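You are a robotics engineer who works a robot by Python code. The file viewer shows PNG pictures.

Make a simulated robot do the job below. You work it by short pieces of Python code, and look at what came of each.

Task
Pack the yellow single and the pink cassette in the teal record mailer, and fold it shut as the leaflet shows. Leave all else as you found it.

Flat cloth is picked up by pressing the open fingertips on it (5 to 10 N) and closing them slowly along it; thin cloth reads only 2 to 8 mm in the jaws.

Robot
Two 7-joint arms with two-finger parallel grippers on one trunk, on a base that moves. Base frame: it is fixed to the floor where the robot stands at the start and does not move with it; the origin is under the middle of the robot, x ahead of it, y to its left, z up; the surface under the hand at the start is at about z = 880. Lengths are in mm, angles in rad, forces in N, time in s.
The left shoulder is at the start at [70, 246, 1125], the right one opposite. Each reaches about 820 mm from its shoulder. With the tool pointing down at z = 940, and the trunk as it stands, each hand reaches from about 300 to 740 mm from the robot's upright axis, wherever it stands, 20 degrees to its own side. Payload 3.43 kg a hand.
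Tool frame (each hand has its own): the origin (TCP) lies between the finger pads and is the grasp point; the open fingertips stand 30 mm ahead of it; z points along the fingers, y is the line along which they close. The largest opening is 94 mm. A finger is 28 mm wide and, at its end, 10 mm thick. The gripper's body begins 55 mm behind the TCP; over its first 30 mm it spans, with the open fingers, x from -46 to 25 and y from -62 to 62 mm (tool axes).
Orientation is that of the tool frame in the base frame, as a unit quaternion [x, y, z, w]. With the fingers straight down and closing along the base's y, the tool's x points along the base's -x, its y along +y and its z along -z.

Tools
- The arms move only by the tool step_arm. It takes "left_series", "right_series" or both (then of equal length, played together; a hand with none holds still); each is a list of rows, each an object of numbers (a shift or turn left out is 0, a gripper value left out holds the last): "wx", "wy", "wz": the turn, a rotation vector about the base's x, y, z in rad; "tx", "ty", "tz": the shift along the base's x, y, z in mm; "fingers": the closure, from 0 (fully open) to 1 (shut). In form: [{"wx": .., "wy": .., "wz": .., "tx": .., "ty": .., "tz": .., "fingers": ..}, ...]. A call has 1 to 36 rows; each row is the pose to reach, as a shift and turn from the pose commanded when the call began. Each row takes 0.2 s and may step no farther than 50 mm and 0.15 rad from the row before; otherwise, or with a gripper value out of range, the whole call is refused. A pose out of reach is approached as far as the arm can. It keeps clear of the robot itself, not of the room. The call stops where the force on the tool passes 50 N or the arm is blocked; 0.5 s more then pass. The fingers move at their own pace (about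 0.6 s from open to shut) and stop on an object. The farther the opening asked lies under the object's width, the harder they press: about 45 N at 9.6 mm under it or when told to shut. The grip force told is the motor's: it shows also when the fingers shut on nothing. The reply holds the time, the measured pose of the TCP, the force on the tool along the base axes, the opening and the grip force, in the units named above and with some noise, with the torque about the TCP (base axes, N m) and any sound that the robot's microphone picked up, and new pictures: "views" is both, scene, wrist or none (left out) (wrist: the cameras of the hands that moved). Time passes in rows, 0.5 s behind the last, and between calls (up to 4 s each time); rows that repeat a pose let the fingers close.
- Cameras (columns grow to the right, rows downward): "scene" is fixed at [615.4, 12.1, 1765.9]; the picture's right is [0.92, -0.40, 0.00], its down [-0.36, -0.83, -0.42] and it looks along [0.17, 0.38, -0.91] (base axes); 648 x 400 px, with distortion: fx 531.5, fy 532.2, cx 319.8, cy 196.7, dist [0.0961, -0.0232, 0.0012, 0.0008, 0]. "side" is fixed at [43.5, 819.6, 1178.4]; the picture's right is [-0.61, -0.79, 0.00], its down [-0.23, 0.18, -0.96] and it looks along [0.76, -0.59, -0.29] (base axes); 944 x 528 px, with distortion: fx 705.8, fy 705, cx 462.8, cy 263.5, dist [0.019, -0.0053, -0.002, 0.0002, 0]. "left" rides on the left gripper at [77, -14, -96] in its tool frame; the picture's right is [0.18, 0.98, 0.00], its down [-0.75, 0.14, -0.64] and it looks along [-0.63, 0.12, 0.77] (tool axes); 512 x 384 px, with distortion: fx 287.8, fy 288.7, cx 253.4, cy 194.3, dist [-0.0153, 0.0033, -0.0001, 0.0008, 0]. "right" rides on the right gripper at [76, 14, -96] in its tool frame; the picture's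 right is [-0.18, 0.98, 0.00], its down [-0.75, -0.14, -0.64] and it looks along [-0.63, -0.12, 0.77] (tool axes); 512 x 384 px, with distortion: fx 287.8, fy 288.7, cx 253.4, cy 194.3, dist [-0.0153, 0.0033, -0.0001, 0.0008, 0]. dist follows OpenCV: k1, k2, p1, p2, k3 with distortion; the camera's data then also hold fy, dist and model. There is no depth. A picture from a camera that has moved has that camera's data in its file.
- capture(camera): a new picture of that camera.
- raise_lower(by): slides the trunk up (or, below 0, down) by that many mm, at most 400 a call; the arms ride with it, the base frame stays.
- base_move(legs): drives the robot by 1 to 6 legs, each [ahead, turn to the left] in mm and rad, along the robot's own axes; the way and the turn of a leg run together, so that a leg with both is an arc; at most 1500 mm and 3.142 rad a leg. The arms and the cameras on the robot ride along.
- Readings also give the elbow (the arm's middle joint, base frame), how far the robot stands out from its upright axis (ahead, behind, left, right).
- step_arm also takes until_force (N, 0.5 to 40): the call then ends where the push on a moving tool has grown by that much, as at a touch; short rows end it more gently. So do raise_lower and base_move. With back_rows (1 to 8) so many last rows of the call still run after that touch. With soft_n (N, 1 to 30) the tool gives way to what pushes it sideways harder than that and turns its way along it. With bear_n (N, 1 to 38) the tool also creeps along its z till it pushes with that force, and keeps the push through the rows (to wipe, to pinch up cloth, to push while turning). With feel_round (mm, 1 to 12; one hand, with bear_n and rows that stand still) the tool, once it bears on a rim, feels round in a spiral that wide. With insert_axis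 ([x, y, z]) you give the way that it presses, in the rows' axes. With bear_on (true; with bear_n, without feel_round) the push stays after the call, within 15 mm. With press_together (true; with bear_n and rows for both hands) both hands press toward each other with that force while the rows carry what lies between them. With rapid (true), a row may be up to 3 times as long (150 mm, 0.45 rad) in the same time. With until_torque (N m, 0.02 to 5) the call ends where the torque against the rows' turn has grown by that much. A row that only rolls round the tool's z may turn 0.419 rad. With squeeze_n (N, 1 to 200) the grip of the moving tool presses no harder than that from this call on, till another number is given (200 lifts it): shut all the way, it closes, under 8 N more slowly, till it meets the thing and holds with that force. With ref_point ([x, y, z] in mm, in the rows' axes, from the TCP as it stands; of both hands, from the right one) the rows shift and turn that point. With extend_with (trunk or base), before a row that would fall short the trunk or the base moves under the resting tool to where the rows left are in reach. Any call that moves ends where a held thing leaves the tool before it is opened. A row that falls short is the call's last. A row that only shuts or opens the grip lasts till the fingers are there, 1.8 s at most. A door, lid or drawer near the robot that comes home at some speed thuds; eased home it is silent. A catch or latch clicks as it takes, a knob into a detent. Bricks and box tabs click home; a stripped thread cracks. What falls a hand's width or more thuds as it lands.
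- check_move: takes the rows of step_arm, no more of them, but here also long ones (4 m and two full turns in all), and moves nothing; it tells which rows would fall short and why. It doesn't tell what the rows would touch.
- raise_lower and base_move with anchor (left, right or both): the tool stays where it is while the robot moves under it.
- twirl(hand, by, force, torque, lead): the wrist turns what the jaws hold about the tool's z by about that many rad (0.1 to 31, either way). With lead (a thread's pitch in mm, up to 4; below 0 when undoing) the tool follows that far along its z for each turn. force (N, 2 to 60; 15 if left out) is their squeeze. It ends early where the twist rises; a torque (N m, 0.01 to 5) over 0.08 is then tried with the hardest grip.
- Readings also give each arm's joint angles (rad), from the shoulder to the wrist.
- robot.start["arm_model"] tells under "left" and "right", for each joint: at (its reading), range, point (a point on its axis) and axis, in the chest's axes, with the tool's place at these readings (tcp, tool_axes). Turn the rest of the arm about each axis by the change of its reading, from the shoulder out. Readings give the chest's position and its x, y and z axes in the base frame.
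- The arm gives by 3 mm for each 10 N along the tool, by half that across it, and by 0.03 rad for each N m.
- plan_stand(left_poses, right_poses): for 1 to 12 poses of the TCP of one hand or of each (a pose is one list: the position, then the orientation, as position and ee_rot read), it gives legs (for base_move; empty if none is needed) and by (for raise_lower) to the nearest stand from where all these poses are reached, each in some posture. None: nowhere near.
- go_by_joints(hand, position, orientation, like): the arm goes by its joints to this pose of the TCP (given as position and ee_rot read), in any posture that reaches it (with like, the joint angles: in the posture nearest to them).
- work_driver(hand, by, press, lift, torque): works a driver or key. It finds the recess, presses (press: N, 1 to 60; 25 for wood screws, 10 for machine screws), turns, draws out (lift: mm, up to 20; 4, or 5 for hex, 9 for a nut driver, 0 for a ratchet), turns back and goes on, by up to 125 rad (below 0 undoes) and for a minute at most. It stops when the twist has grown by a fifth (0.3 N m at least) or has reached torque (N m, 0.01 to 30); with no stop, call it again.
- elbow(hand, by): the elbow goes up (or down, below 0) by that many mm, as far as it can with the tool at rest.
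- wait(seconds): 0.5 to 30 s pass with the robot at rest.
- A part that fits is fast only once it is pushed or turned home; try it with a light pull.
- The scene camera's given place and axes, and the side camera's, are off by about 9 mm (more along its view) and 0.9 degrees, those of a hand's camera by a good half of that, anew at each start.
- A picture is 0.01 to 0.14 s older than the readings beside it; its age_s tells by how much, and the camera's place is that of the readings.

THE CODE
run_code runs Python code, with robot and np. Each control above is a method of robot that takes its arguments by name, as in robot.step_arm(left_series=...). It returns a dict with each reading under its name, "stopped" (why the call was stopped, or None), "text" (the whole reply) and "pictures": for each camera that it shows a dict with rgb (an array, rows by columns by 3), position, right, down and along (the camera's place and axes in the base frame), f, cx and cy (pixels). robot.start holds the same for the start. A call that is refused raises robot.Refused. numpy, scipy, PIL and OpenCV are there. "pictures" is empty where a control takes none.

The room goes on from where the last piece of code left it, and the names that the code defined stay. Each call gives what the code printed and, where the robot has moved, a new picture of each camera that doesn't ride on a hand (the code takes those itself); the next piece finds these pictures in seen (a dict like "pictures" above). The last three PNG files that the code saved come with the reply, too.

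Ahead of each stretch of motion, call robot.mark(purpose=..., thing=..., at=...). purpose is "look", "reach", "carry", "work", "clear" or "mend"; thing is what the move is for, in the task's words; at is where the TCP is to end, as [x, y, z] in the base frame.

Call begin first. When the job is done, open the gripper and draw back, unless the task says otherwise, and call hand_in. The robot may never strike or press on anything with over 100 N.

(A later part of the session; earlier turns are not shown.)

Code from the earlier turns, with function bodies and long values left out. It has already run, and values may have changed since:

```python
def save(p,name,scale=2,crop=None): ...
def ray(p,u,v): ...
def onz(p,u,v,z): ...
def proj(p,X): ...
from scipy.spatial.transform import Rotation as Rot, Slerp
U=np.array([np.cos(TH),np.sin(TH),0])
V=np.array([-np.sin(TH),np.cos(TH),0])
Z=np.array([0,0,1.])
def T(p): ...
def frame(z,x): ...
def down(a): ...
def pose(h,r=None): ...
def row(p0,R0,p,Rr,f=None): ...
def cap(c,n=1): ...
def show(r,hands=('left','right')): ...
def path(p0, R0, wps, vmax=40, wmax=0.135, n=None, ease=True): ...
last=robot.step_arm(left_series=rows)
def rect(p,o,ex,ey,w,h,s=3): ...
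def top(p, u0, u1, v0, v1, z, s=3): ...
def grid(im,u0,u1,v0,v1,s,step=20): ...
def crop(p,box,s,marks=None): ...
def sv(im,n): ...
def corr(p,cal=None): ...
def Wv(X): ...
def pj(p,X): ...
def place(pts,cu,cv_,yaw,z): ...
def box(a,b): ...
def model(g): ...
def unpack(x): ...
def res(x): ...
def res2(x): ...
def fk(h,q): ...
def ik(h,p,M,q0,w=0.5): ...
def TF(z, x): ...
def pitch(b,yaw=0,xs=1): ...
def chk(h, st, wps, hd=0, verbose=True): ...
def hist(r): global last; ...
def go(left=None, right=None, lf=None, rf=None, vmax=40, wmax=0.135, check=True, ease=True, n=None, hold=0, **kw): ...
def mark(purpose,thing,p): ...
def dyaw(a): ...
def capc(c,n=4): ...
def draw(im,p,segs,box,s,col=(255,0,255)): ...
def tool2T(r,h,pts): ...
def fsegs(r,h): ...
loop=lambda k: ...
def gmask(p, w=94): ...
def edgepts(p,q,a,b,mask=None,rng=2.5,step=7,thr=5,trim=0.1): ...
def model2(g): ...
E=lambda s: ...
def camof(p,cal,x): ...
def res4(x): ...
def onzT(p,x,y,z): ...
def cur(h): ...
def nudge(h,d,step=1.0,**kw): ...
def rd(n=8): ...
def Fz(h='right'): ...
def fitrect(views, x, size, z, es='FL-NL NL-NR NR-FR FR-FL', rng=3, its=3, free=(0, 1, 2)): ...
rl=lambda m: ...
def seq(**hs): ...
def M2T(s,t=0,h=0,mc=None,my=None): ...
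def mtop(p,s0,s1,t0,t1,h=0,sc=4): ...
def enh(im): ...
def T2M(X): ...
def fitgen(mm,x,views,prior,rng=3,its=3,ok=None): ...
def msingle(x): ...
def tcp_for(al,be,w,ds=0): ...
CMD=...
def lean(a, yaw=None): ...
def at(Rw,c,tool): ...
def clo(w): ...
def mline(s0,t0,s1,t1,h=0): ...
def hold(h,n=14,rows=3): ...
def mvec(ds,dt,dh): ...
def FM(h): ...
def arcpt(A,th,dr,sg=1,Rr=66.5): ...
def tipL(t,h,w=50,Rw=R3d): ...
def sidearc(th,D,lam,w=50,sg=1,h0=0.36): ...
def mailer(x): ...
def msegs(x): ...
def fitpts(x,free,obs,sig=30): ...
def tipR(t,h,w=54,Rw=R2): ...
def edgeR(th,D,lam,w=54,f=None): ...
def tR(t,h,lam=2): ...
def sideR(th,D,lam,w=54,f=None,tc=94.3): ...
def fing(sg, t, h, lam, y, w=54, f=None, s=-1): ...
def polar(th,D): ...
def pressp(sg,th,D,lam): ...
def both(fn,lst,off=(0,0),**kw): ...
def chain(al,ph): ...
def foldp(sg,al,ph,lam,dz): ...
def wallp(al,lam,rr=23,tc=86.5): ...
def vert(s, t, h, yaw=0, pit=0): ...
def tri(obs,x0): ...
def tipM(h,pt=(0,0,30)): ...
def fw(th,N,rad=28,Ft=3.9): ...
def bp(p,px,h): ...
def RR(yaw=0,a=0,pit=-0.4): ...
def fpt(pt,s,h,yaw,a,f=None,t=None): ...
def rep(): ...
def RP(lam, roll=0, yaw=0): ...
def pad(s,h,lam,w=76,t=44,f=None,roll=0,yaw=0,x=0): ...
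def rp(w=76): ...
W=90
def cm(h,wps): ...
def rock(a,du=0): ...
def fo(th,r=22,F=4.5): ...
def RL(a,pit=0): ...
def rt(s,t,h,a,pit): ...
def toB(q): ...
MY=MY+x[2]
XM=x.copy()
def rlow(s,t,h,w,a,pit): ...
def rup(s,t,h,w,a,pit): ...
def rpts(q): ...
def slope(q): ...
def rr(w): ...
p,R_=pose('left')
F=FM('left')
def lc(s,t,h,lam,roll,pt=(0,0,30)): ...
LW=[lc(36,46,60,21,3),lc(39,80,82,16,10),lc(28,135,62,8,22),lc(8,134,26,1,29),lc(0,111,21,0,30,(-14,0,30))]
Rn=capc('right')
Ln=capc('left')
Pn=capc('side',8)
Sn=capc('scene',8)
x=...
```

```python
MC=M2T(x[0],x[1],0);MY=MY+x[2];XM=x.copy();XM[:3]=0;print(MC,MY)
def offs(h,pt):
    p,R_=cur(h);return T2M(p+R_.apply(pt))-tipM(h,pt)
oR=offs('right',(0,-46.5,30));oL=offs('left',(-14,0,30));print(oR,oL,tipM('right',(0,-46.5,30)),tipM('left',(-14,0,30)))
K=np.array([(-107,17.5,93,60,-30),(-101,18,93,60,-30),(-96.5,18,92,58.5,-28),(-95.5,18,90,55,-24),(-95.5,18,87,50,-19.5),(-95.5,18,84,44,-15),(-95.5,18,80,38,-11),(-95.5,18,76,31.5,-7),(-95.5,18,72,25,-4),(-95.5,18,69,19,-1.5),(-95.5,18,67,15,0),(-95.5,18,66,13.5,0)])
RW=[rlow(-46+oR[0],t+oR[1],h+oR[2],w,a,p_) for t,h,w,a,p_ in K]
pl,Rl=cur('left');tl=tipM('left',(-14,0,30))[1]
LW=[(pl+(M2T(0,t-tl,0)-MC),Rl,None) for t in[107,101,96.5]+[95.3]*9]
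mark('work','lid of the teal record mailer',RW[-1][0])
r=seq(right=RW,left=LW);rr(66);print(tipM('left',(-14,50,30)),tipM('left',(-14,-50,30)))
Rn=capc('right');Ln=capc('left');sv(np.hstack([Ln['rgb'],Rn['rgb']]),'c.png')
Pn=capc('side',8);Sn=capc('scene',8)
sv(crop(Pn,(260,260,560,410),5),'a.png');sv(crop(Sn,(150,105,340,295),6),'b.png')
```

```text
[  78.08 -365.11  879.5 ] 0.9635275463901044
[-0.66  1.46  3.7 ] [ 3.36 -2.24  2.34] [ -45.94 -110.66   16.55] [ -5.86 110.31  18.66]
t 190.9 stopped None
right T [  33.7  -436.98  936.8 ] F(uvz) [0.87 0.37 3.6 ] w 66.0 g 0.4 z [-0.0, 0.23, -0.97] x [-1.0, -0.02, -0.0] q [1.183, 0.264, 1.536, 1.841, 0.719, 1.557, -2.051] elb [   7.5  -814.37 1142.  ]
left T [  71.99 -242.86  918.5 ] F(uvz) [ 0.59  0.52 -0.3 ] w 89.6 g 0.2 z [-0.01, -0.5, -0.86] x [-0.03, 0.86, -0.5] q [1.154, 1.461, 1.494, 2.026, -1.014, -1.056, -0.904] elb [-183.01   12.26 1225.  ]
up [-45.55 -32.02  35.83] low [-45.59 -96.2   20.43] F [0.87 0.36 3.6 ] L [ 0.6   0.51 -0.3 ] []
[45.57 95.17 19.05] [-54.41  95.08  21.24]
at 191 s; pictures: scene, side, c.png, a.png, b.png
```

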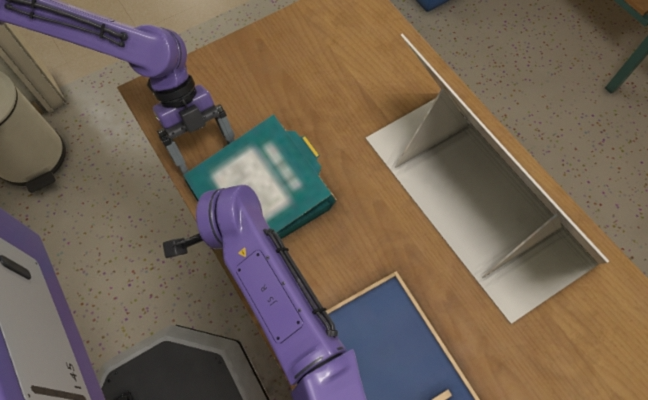

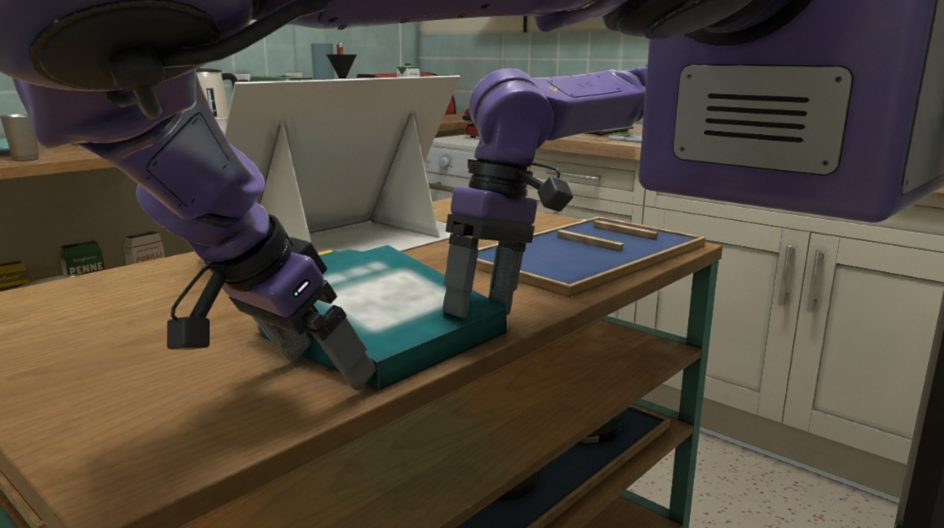

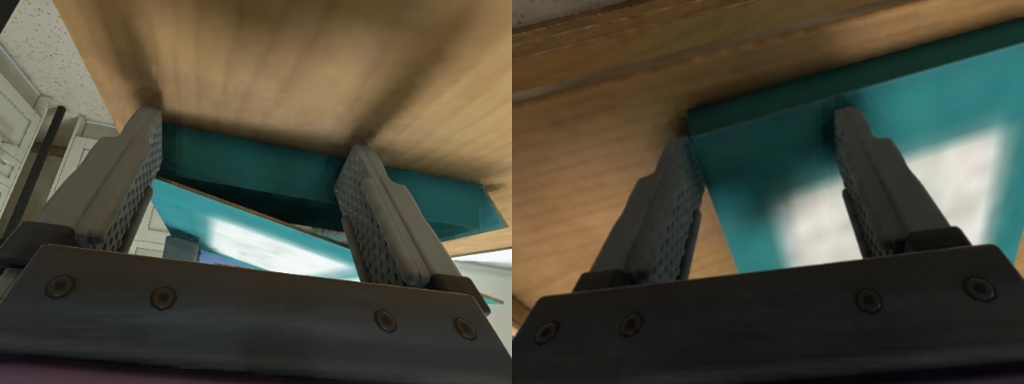

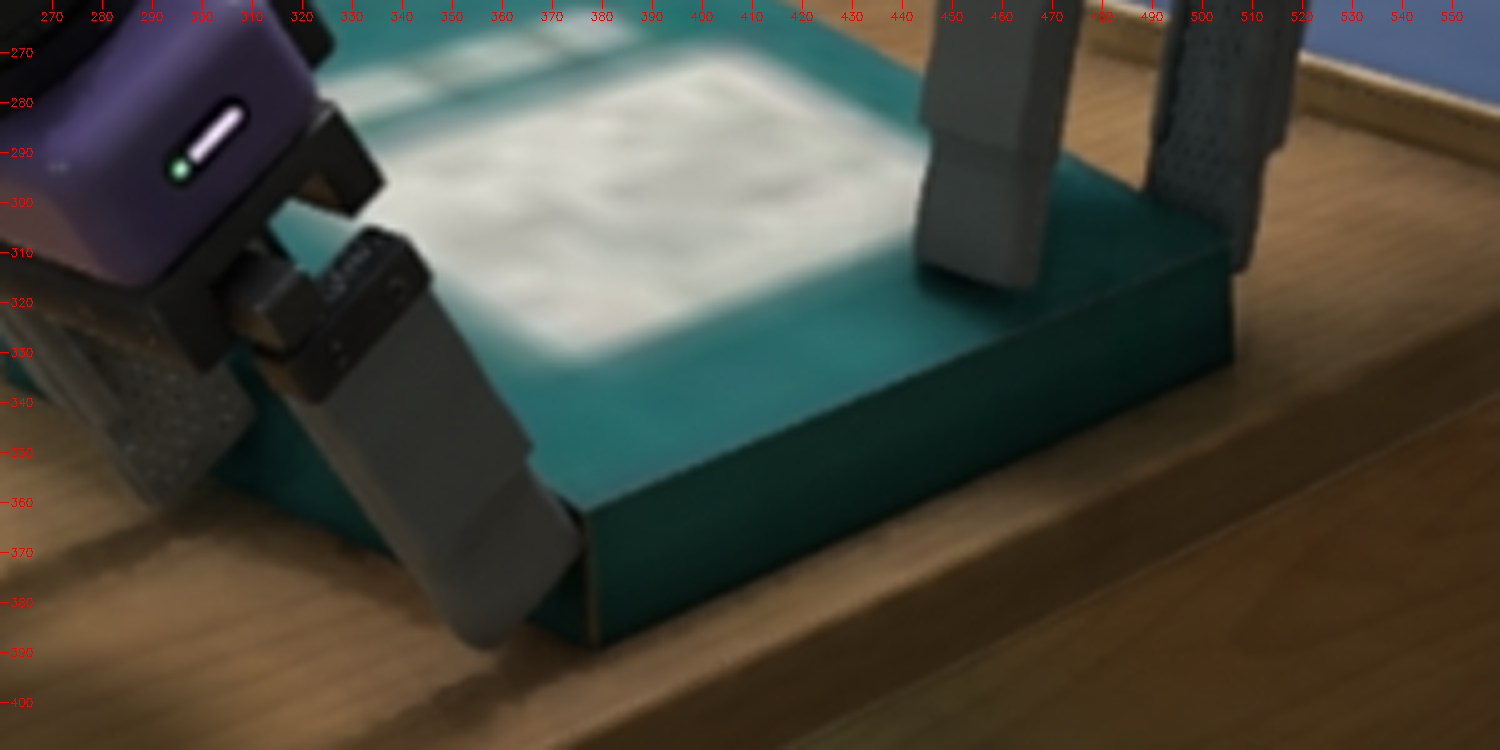

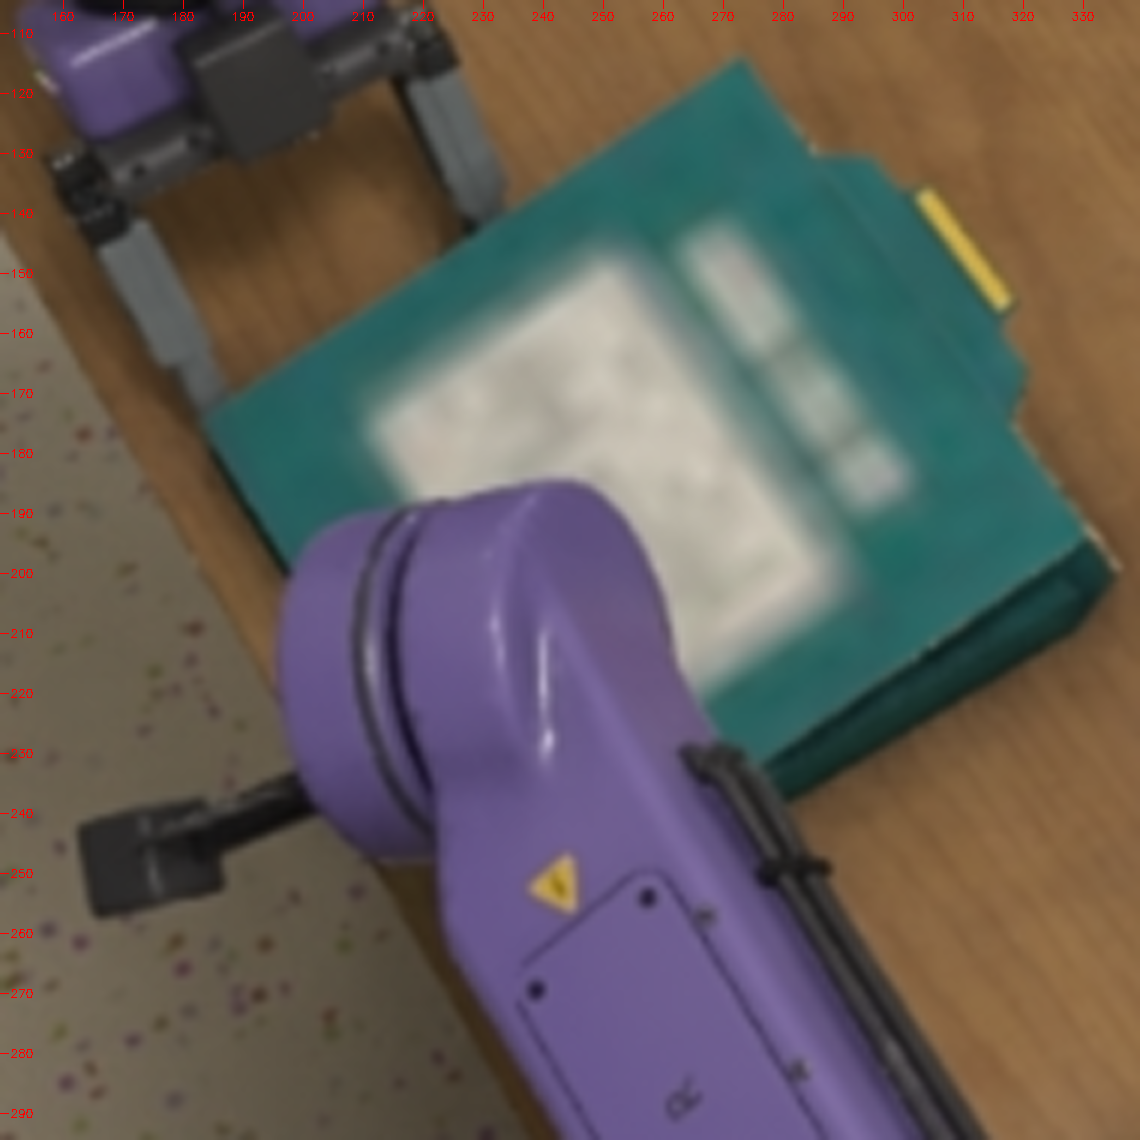

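```python
x=XM.copy();x[0]=30;x[3:7]=[90,75,90,70];x[8]=90;x[9]=83
x=fitpts(x,[0,1,2,3,5,7,8,9,10,11],[(Pn,{'wL':(378,362.5),'wR':(505.5,308.5),'bNR':(506,331),'bNL':(379,387.5),'dR':(384,245)}),
 (Sn,{'fR':(335.7,199),'dL':(273,114),'dR':(330.7,194),'wL':(183.5,175),'l0L':(285,130),'lL':(295,130.5),'lR':(321,166),'l0R':(318.3,175.5),'tL':(304.5,135.3),'tR':(318.7,155),'bFR':(329,209.5)}),
 (Rn,{'wR':(178.5,137),'bNR':(176,109)})],sig=60)
sv(draw(crop(Sn,(150,105,340,295),6),Sn,msegs(x),np.array((150,105)),6),'b.png');sv(draw(crop(Ln,(100,100,512,320),3.5),Ln,msegs(x),np.array((100,100)),3.5),'a.png')
```

```text
x [34.27  0.83 -0.12 90.   75.   90.   70.   55.67 92.37 76.88  0.62 -6.3 ] res [-1.7 -0.9  1.  -0.8 -0.2  1.3  0.4  2.1  4.   0.1  0.1  0.6 -0.2  0.   0.  -0.1 -0.8 -0.7 -0.   0.8 -0.1  0.2 -0.3 -0.1 -1.1 -0.2 -0.1  0.   0.2 -0.1 -0.6
 -0.4 -0.9  1.1  2.   0.1]
at 191 s; pictures: b.png, a.png
```

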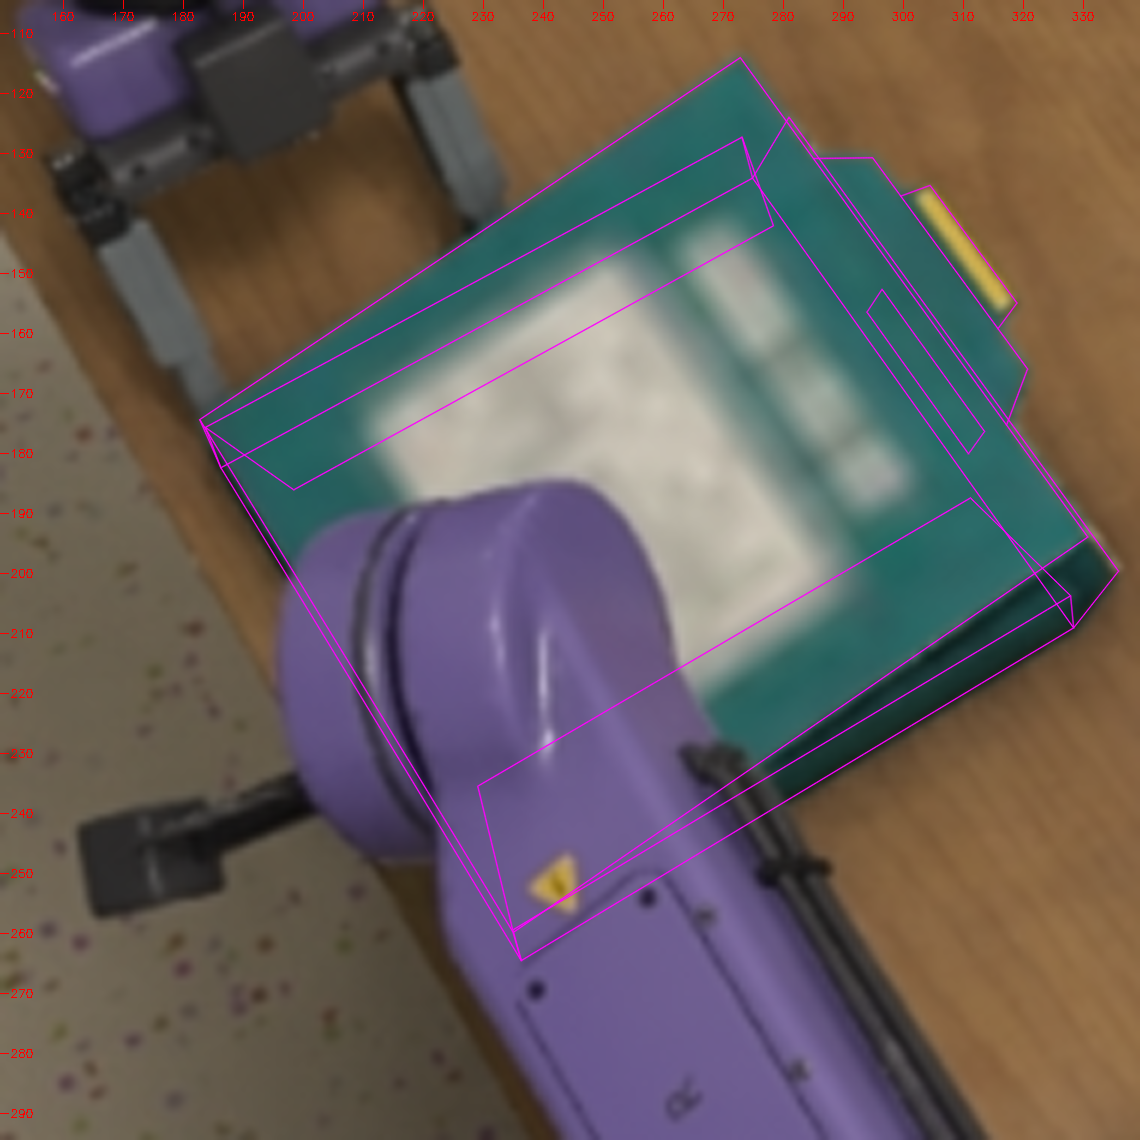

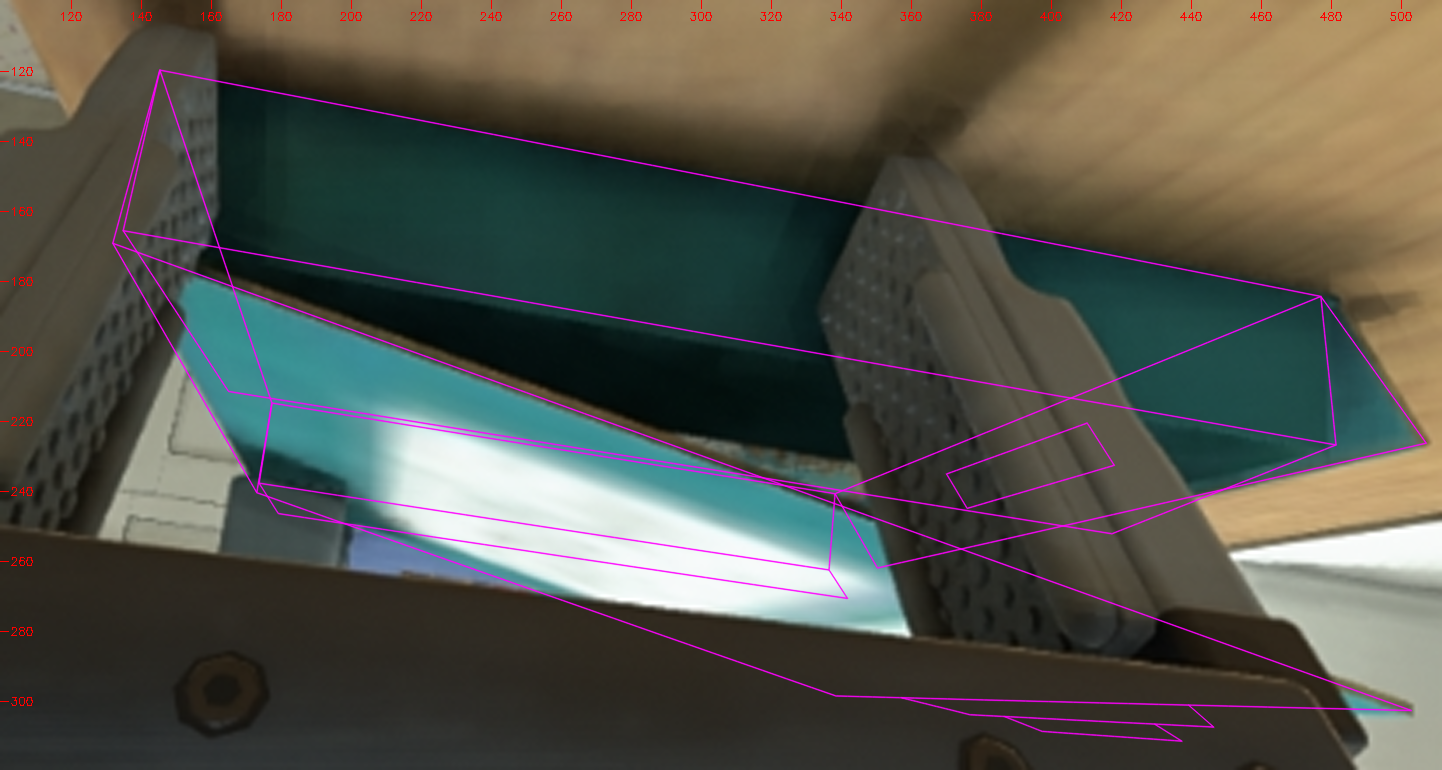

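```python
MC=M2T(x[0],x[1],0);MY=MY+x[2];XM=x.copy();XM[:3]=0;print(MC,MY)
p,R_=pose('left');print(offs('left',(0,0,30)),tipM('left'))
# take the small standing error out of the book-keeping
CMD['left']=(p,R_)
LW=[lc(-25,128,30,4,27),lc(35,135,55,20,18),lc(88,105,58,35,6),pad(122,22,38,W,66)[:2],pad(117,16,38,W,58)[:2]]
mark('reach','front wall of the teal record mailer',LW[-1][0])
r=go(left=LW,vmax=36);rp(W);rr(66)
Ln=capc('left');sv(draw(crop(Ln,(0,0,512,384),2.5),Ln,msegs(XM),np.array((0,0)),2.5),'a.png')
```

```text
[ 112.33 -363.71  879.5 ] 0.8448262856927081
[ 1.88 -2.03  0.91] [-39.07 106.31  13.09]
t 193.3 stopped None
left T [ 210.11 -304.57  947.  ] F(uvz) [-0.17  0.23  0.4 ] w 89.6 g 0.1 z [-0.61, -0.01, -0.79] x [-0.01, 1.0, 0.0] q [1.417, 0.407, 1.325, 0.843, -0.311, -2.335, -0.237] elb [  24.91 -191.26 1201.3 ]
pad [115.71  57.72  16.18] near [44.71 57.75 71.49] lam 37.9 roll 0.4 F [-0.16  0.23  0.4 ] tq [-0.03  0.04  0.  ] R [1.12 0.62 2.3 ]
up [-79.97 -33.29  35.53] low [-79.75 -97.47  20.13] F [1.12 0.62 2.3 ] L [-0.16  0.23  0.4 ] []
at 193 s; pictures: scene, side, a.png
```

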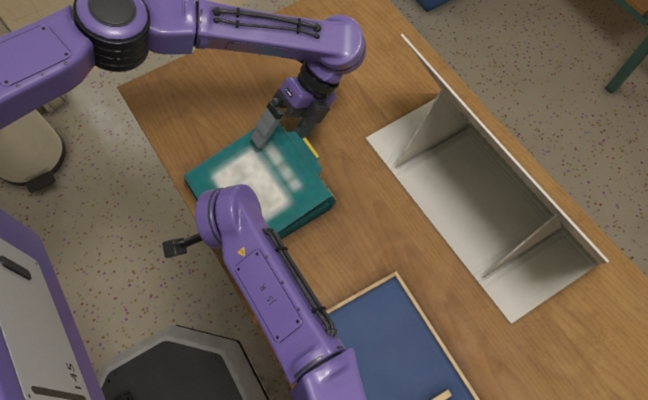

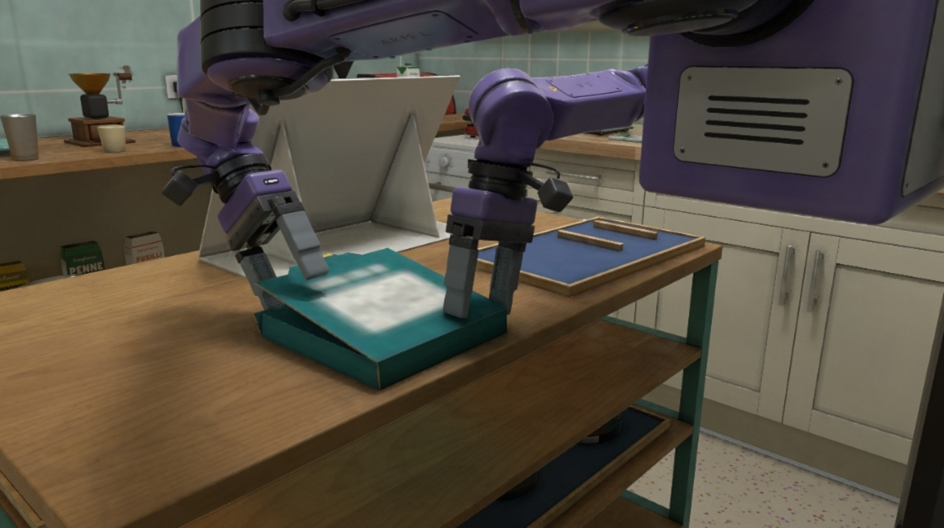

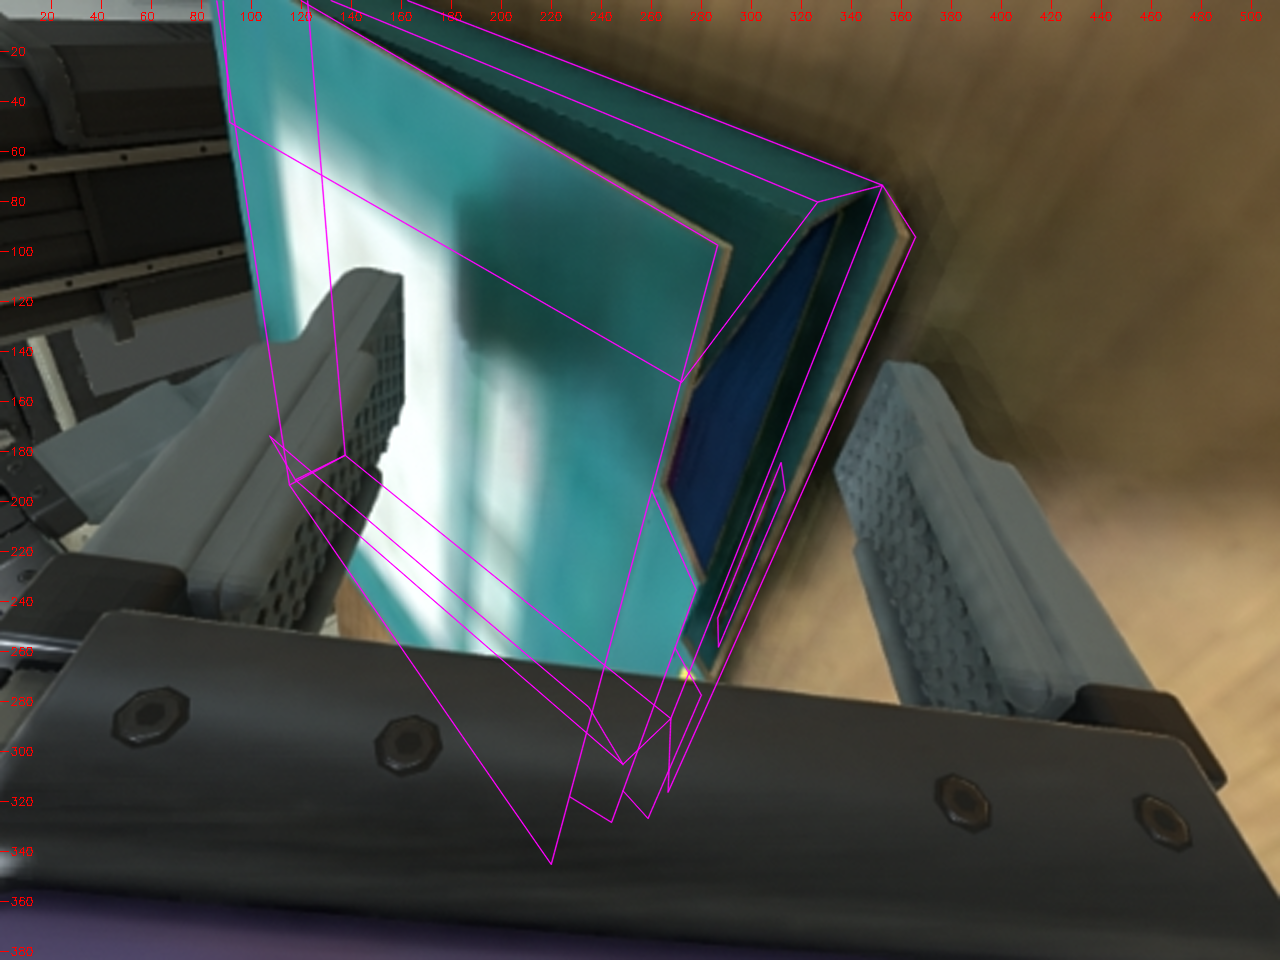

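```python
pR,RRt=cur('right')
ss=[111,103,94,85,76,69,66];fr=[0,0.05,0.25,0.5,0.75,0.95,1]
mark('work','teal record mailer',pad(66,18,38,W,58)[0])
r=seq(left=[pad(s,16+2*k,38,W,58) for s,k in zip(ss,fr)],right=[(pR+[12*k,0,3*k],RRt,None) for k in fr]);rp(W);rr(66)
Ln=capc('left');save(Ln,'a.png',2.5);Pn=capc('side',8);Sn=capc('scene',8)
sv(crop(Pn,(260,250,560,410),5),'b.png');sv(crop(Sn,(150,105,340,295),6),'c.png')
```

```text
t 195.3 stopped None
left T [ 162.31 -306.    949.2 ] F(uvz) [5.18 2.73 0.8 ] w 89.9 g 1.3 z [-0.61, -0.01, -0.79] x [-0.02, 1.0, 0.0] q [1.435, 0.604, 1.335, 1.22, -0.394, -2.208, -0.143] elb [   7.02 -137.44 1210.6 ]
right T [  45.83 -437.76  937.7 ] F(uvz) [-3.07 -2.15  2.  ] w 66.0 g 0.7 z [-0.01, 0.23, -0.97] x [-1.0, -0.02, 0.0] q [1.199, 0.258, 1.545, 1.805, 0.75, 1.557, -2.089] elb [   7.14 -811.48 1143.9 ]
pad [68.11 57.23 18.45] near [-3.12 56.75 73.46] lam 37.7 roll 0.5 F [5.22 2.65 0.8 ] tq [ 0.09 -0.22  0.11] R [-3.1  -2.11  2.  ]
up [-67.84 -34.02  36.66] low [-67.5  -98.22  21.37] F [-3.1  -2.11  2.  ] L [5.22 2.65 0.8 ] []
at 195 s; pictures: scene, side, a.png, b.png, c.png
```

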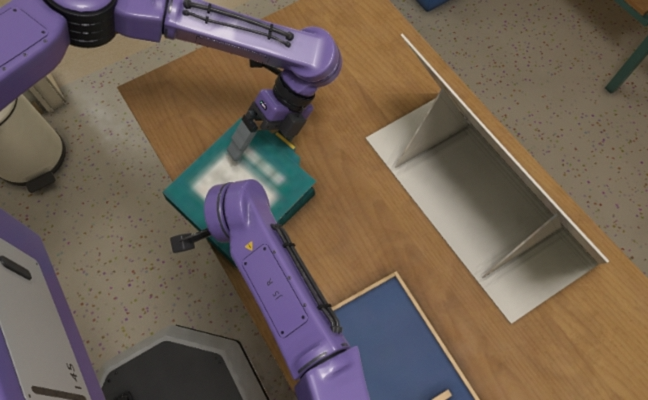

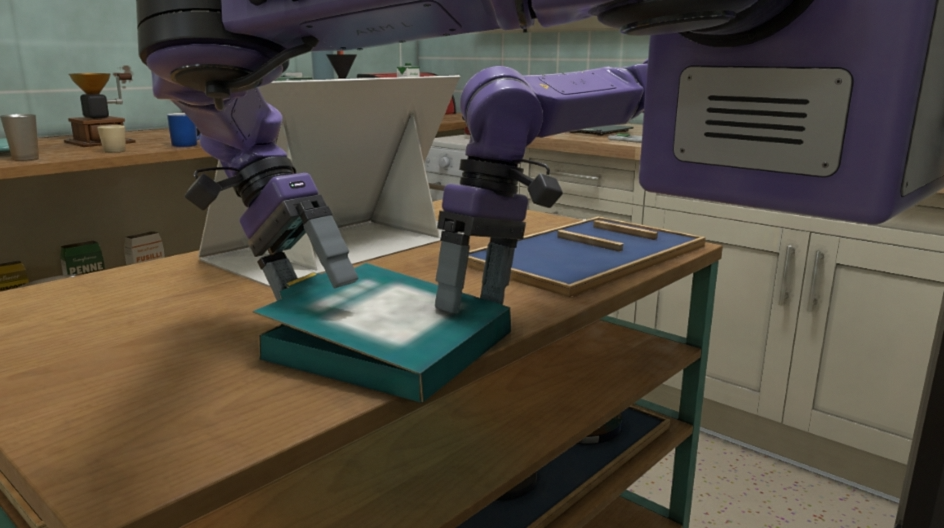

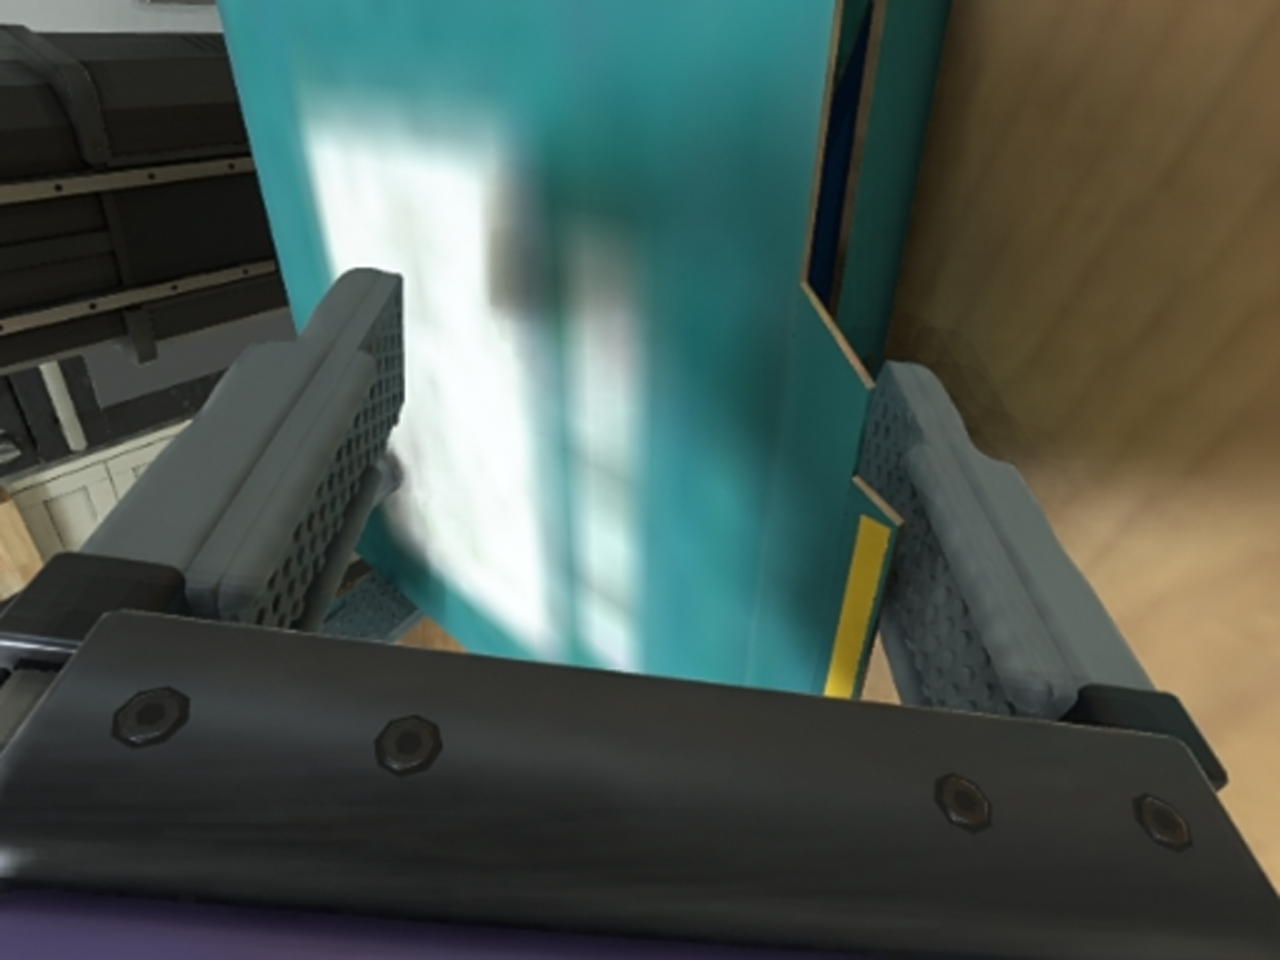

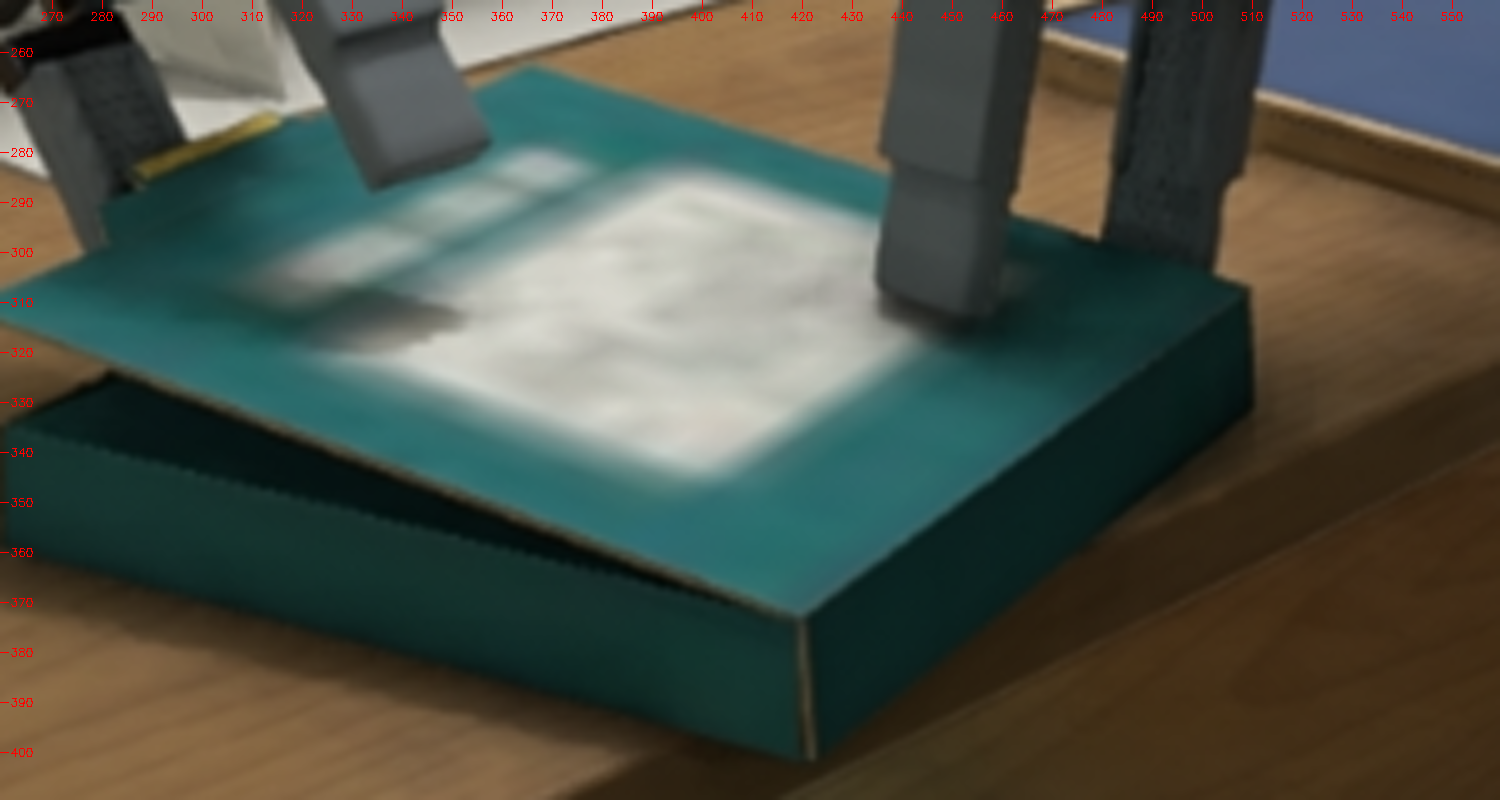

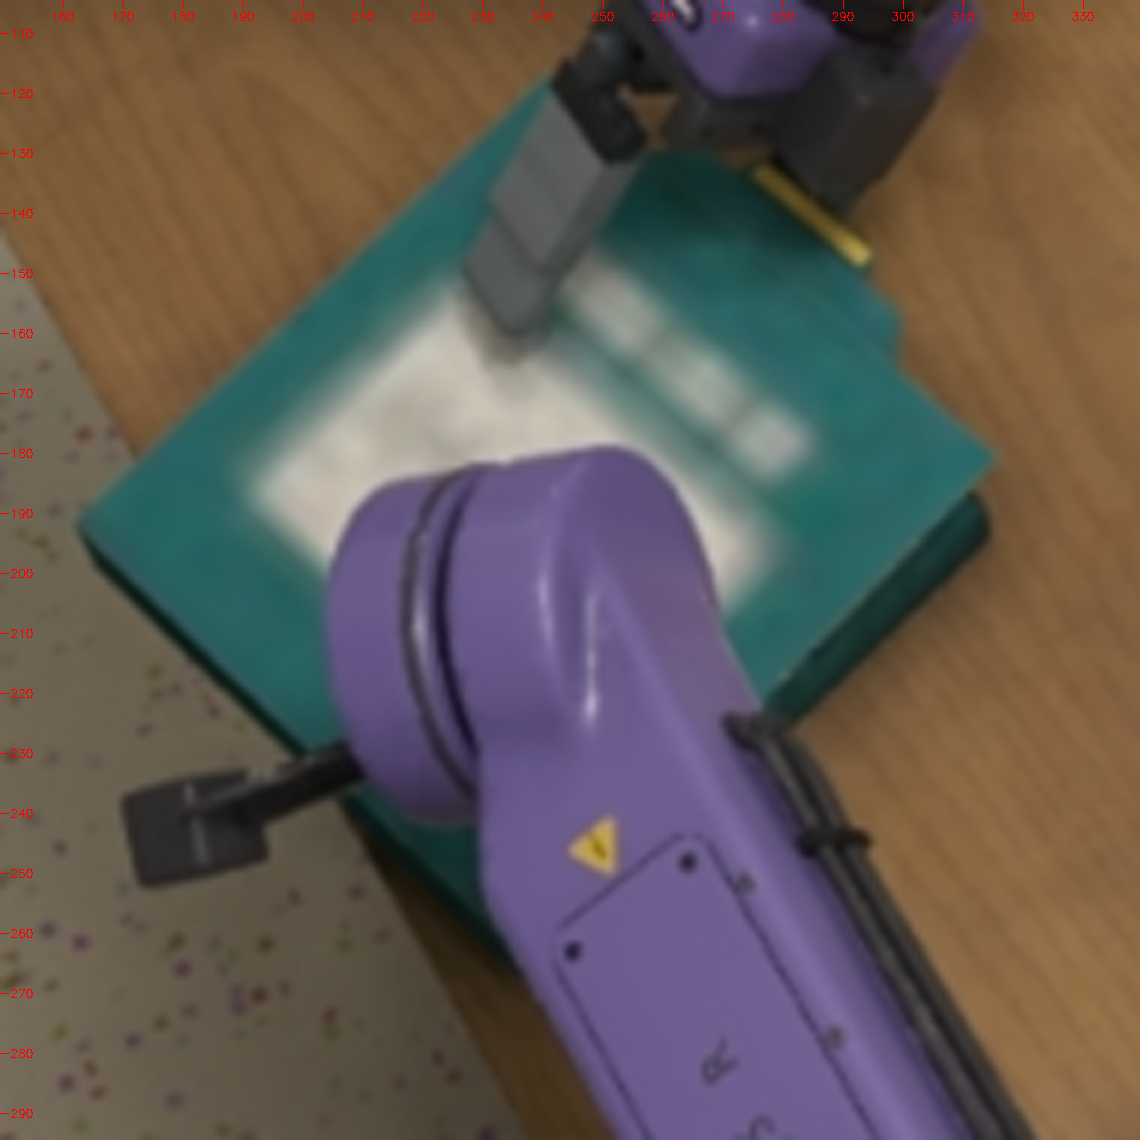

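```python
x=XM.copy();x[0]=-25;x[1]=10;x[2]=13;x[7]=85
x=fitpts(x,[0,1,2,3,7,8,9,10,11],[(Pn,{'wL':(420,373.5),'wR':(509.3,307.5),'bNR':(510,330),'bNL':(421.5,400.5),'dR':(365,262.7),'bFL':(261,359.5),'kLF':(261,334.5)}),
 (Sn,{'dR':(315.7,181),'wL':(162.7,192),'l0R':(299.3,166),'lR':(299.7,157.5),'tR':(294.5,146.7)}),
 (Ln,{'l0L':(323,113.5),'lL':(350,154),'t0L':(344,191),'tL':(362,209)})],sig=60)
sv(draw(crop(Ln,(200,0,450,300),4),Ln,msegs(x)+fsegs(last,'left'),np.array((200,0)),4),'a.png')
MC=M2T(x[0],x[1],0);MY=MY+x[2];XM=x.copy();XM[:3]=0;print(MC,MY)
rp(W);rr(66);print([tipM('right',v).round(1) for v in[(-14,33,30),(14,33,30),(-14,-33,30),(14,-33,30)]],[tipM('left',v).round(1) for v in[(-14,45,30),(14,45,30)]])
```

```text
x [-25.35  14.98  13.78  93.01  75.    90.    70.    85.    90.12  83.56  -7.98  -1.11] res [ 0.3 -0.9  0.5 -0.9 -1.4  1.   0.2  0.5  0.7  1.2  0.1 -0.7  0.2  0.6  0.1 -0.2 -0.9 -0.5 -0.9  0.1 -0.3 -1.1  0.7 -0.3 -0.2 -0.1  1.  -0.4 -0.5  1.  -0.
  0. ]
[  86.76 -349.1   879.5 ] 14.62351303071392
pad [100.83  18.78  18.45] near [31.54 35.28 73.46] lam 37.7 roll 0.5 F [5.71 1.33 0.8 ] tq [ 0.09 -0.22  0.11] R [-3.51 -1.31  2.  ]
up [-52.94 -37.47  36.66] low [-67.91 -99.91  21.37] F [-3.51 -1.31  2.  ] L [5.71 1.33 0.8 ] []
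[array([-39.3, -40.7,  36.6]), array([-66.6, -34.2,  36.7]), array([ -54.3, -103.2,   21.4]), array([-81.5, -96.6,  21.4])] [array([97.5,  5.2, 18.4]), array([104.1,  32.4,  18.5])]
at 195 s; pictures: a.png
```

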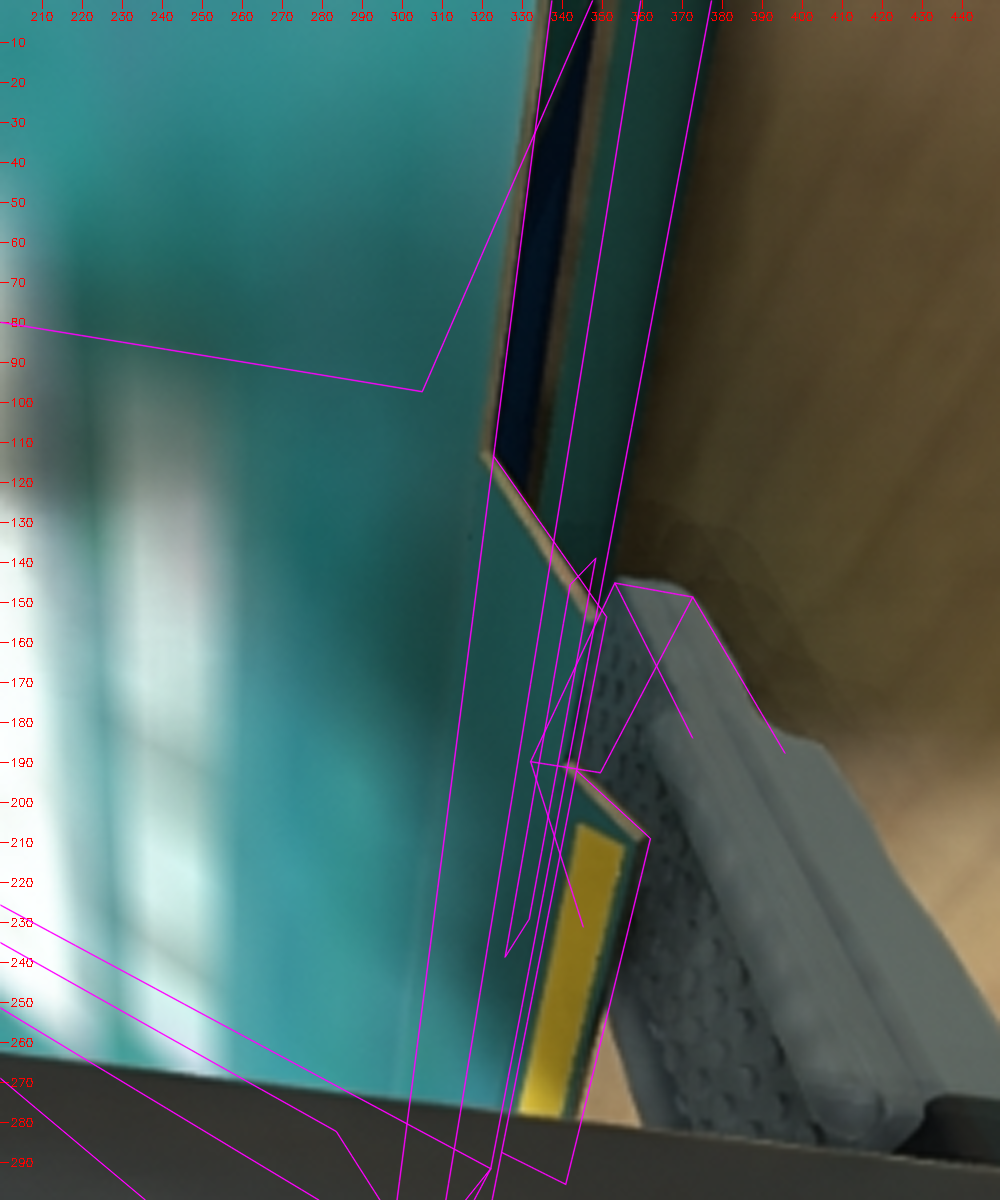

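```python
pR,RRt=cur('right');piv=M2T(*tipM('right',(-14,33,30)));ax=M2T(0,1,0)-MC
def rpress(k,dz):
    Q=Rot.from_rotvec(ax*np.radians(3*k));return (piv+Q.apply(pR-piv)+[0,0,dz],Q*RRt,None)
tT=-10
LW=[pad(106,19,38,W,19,yaw=-13),pad(118,20,39,W,16,yaw=-10),pad(128,22,41,W,10,yaw=-6.5),pad(132,28,43,W,2,yaw=-3),pad(132,36,45,W,-5,yaw=-1),pad(129,41,45,W,-9),pad(124,40,45,W,tT),pad(123,38,45,W,tT)]
RW=[rpress(*q) for q in[(0,0),(0.1,-0.3),(0.3,-1.5),(0.6,-4),(0.9,-7),(1,-9),(1,-9.5),(1,-9.5)]]
mark('reach','tab of the teal record mailer',LW[-1][0])
r=seq(left=LW,right=RW);rp(W);rr(66);print(tipM('right',(-14,33,30)))
Ln=capc('left');save(Ln,'a.png',2.5);Pn=capc('side',8);Sn=capc('scene',8)
sv(crop(Pn,(240,250,540,410),5),'b.png');sv(crop(Sn,(150,95,340,285),6),'c.png')
```

```text
t 197.2 stopped None
left T [ 197.87 -332.31  971.7 ] F(uvz) [ 0.18 -0.13 -0.3 ] w 89.6 g 0.1 z [-0.68, -0.18, -0.71] x [-0.25, 0.97, -0.0] q [1.456, 0.419, 1.267, 0.859, -0.054, -2.342, -0.01] elb [  27.54 -184.79 1212.8 ]
right T [  48.75 -437.81  932.4 ] F(uvz) [ 0.23 -1.76  5.6 ] w 65.9 g 0.1 z [-0.05, 0.22, -0.97] x [-1.0, -0.02, 0.04] q [1.166, 0.243, 1.566, 1.754, 0.768, 1.578, -2.138] elb [   3.42 -812.61 1134.8 ]
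pad [122.57 -11.87  39.21] near [ 58.67 -11.61 102.58] lam 43.0 roll 10.1 F [ 0.14 -0.17 -0.3 ] tq [ 0.    0.01 -0.03] R [-0.22 -1.76  5.6 ]
up [-51.03 -38.23  31.05] low [ -66.73 -100.62   16.32] F [-0.22 -1.76  5.6 ] L [ 0.14 -0.17 -0.3 ] []
[-37.44 -41.5   30.42]
at 197 s; pictures: scene, side, a.png, b.png, c.png
```

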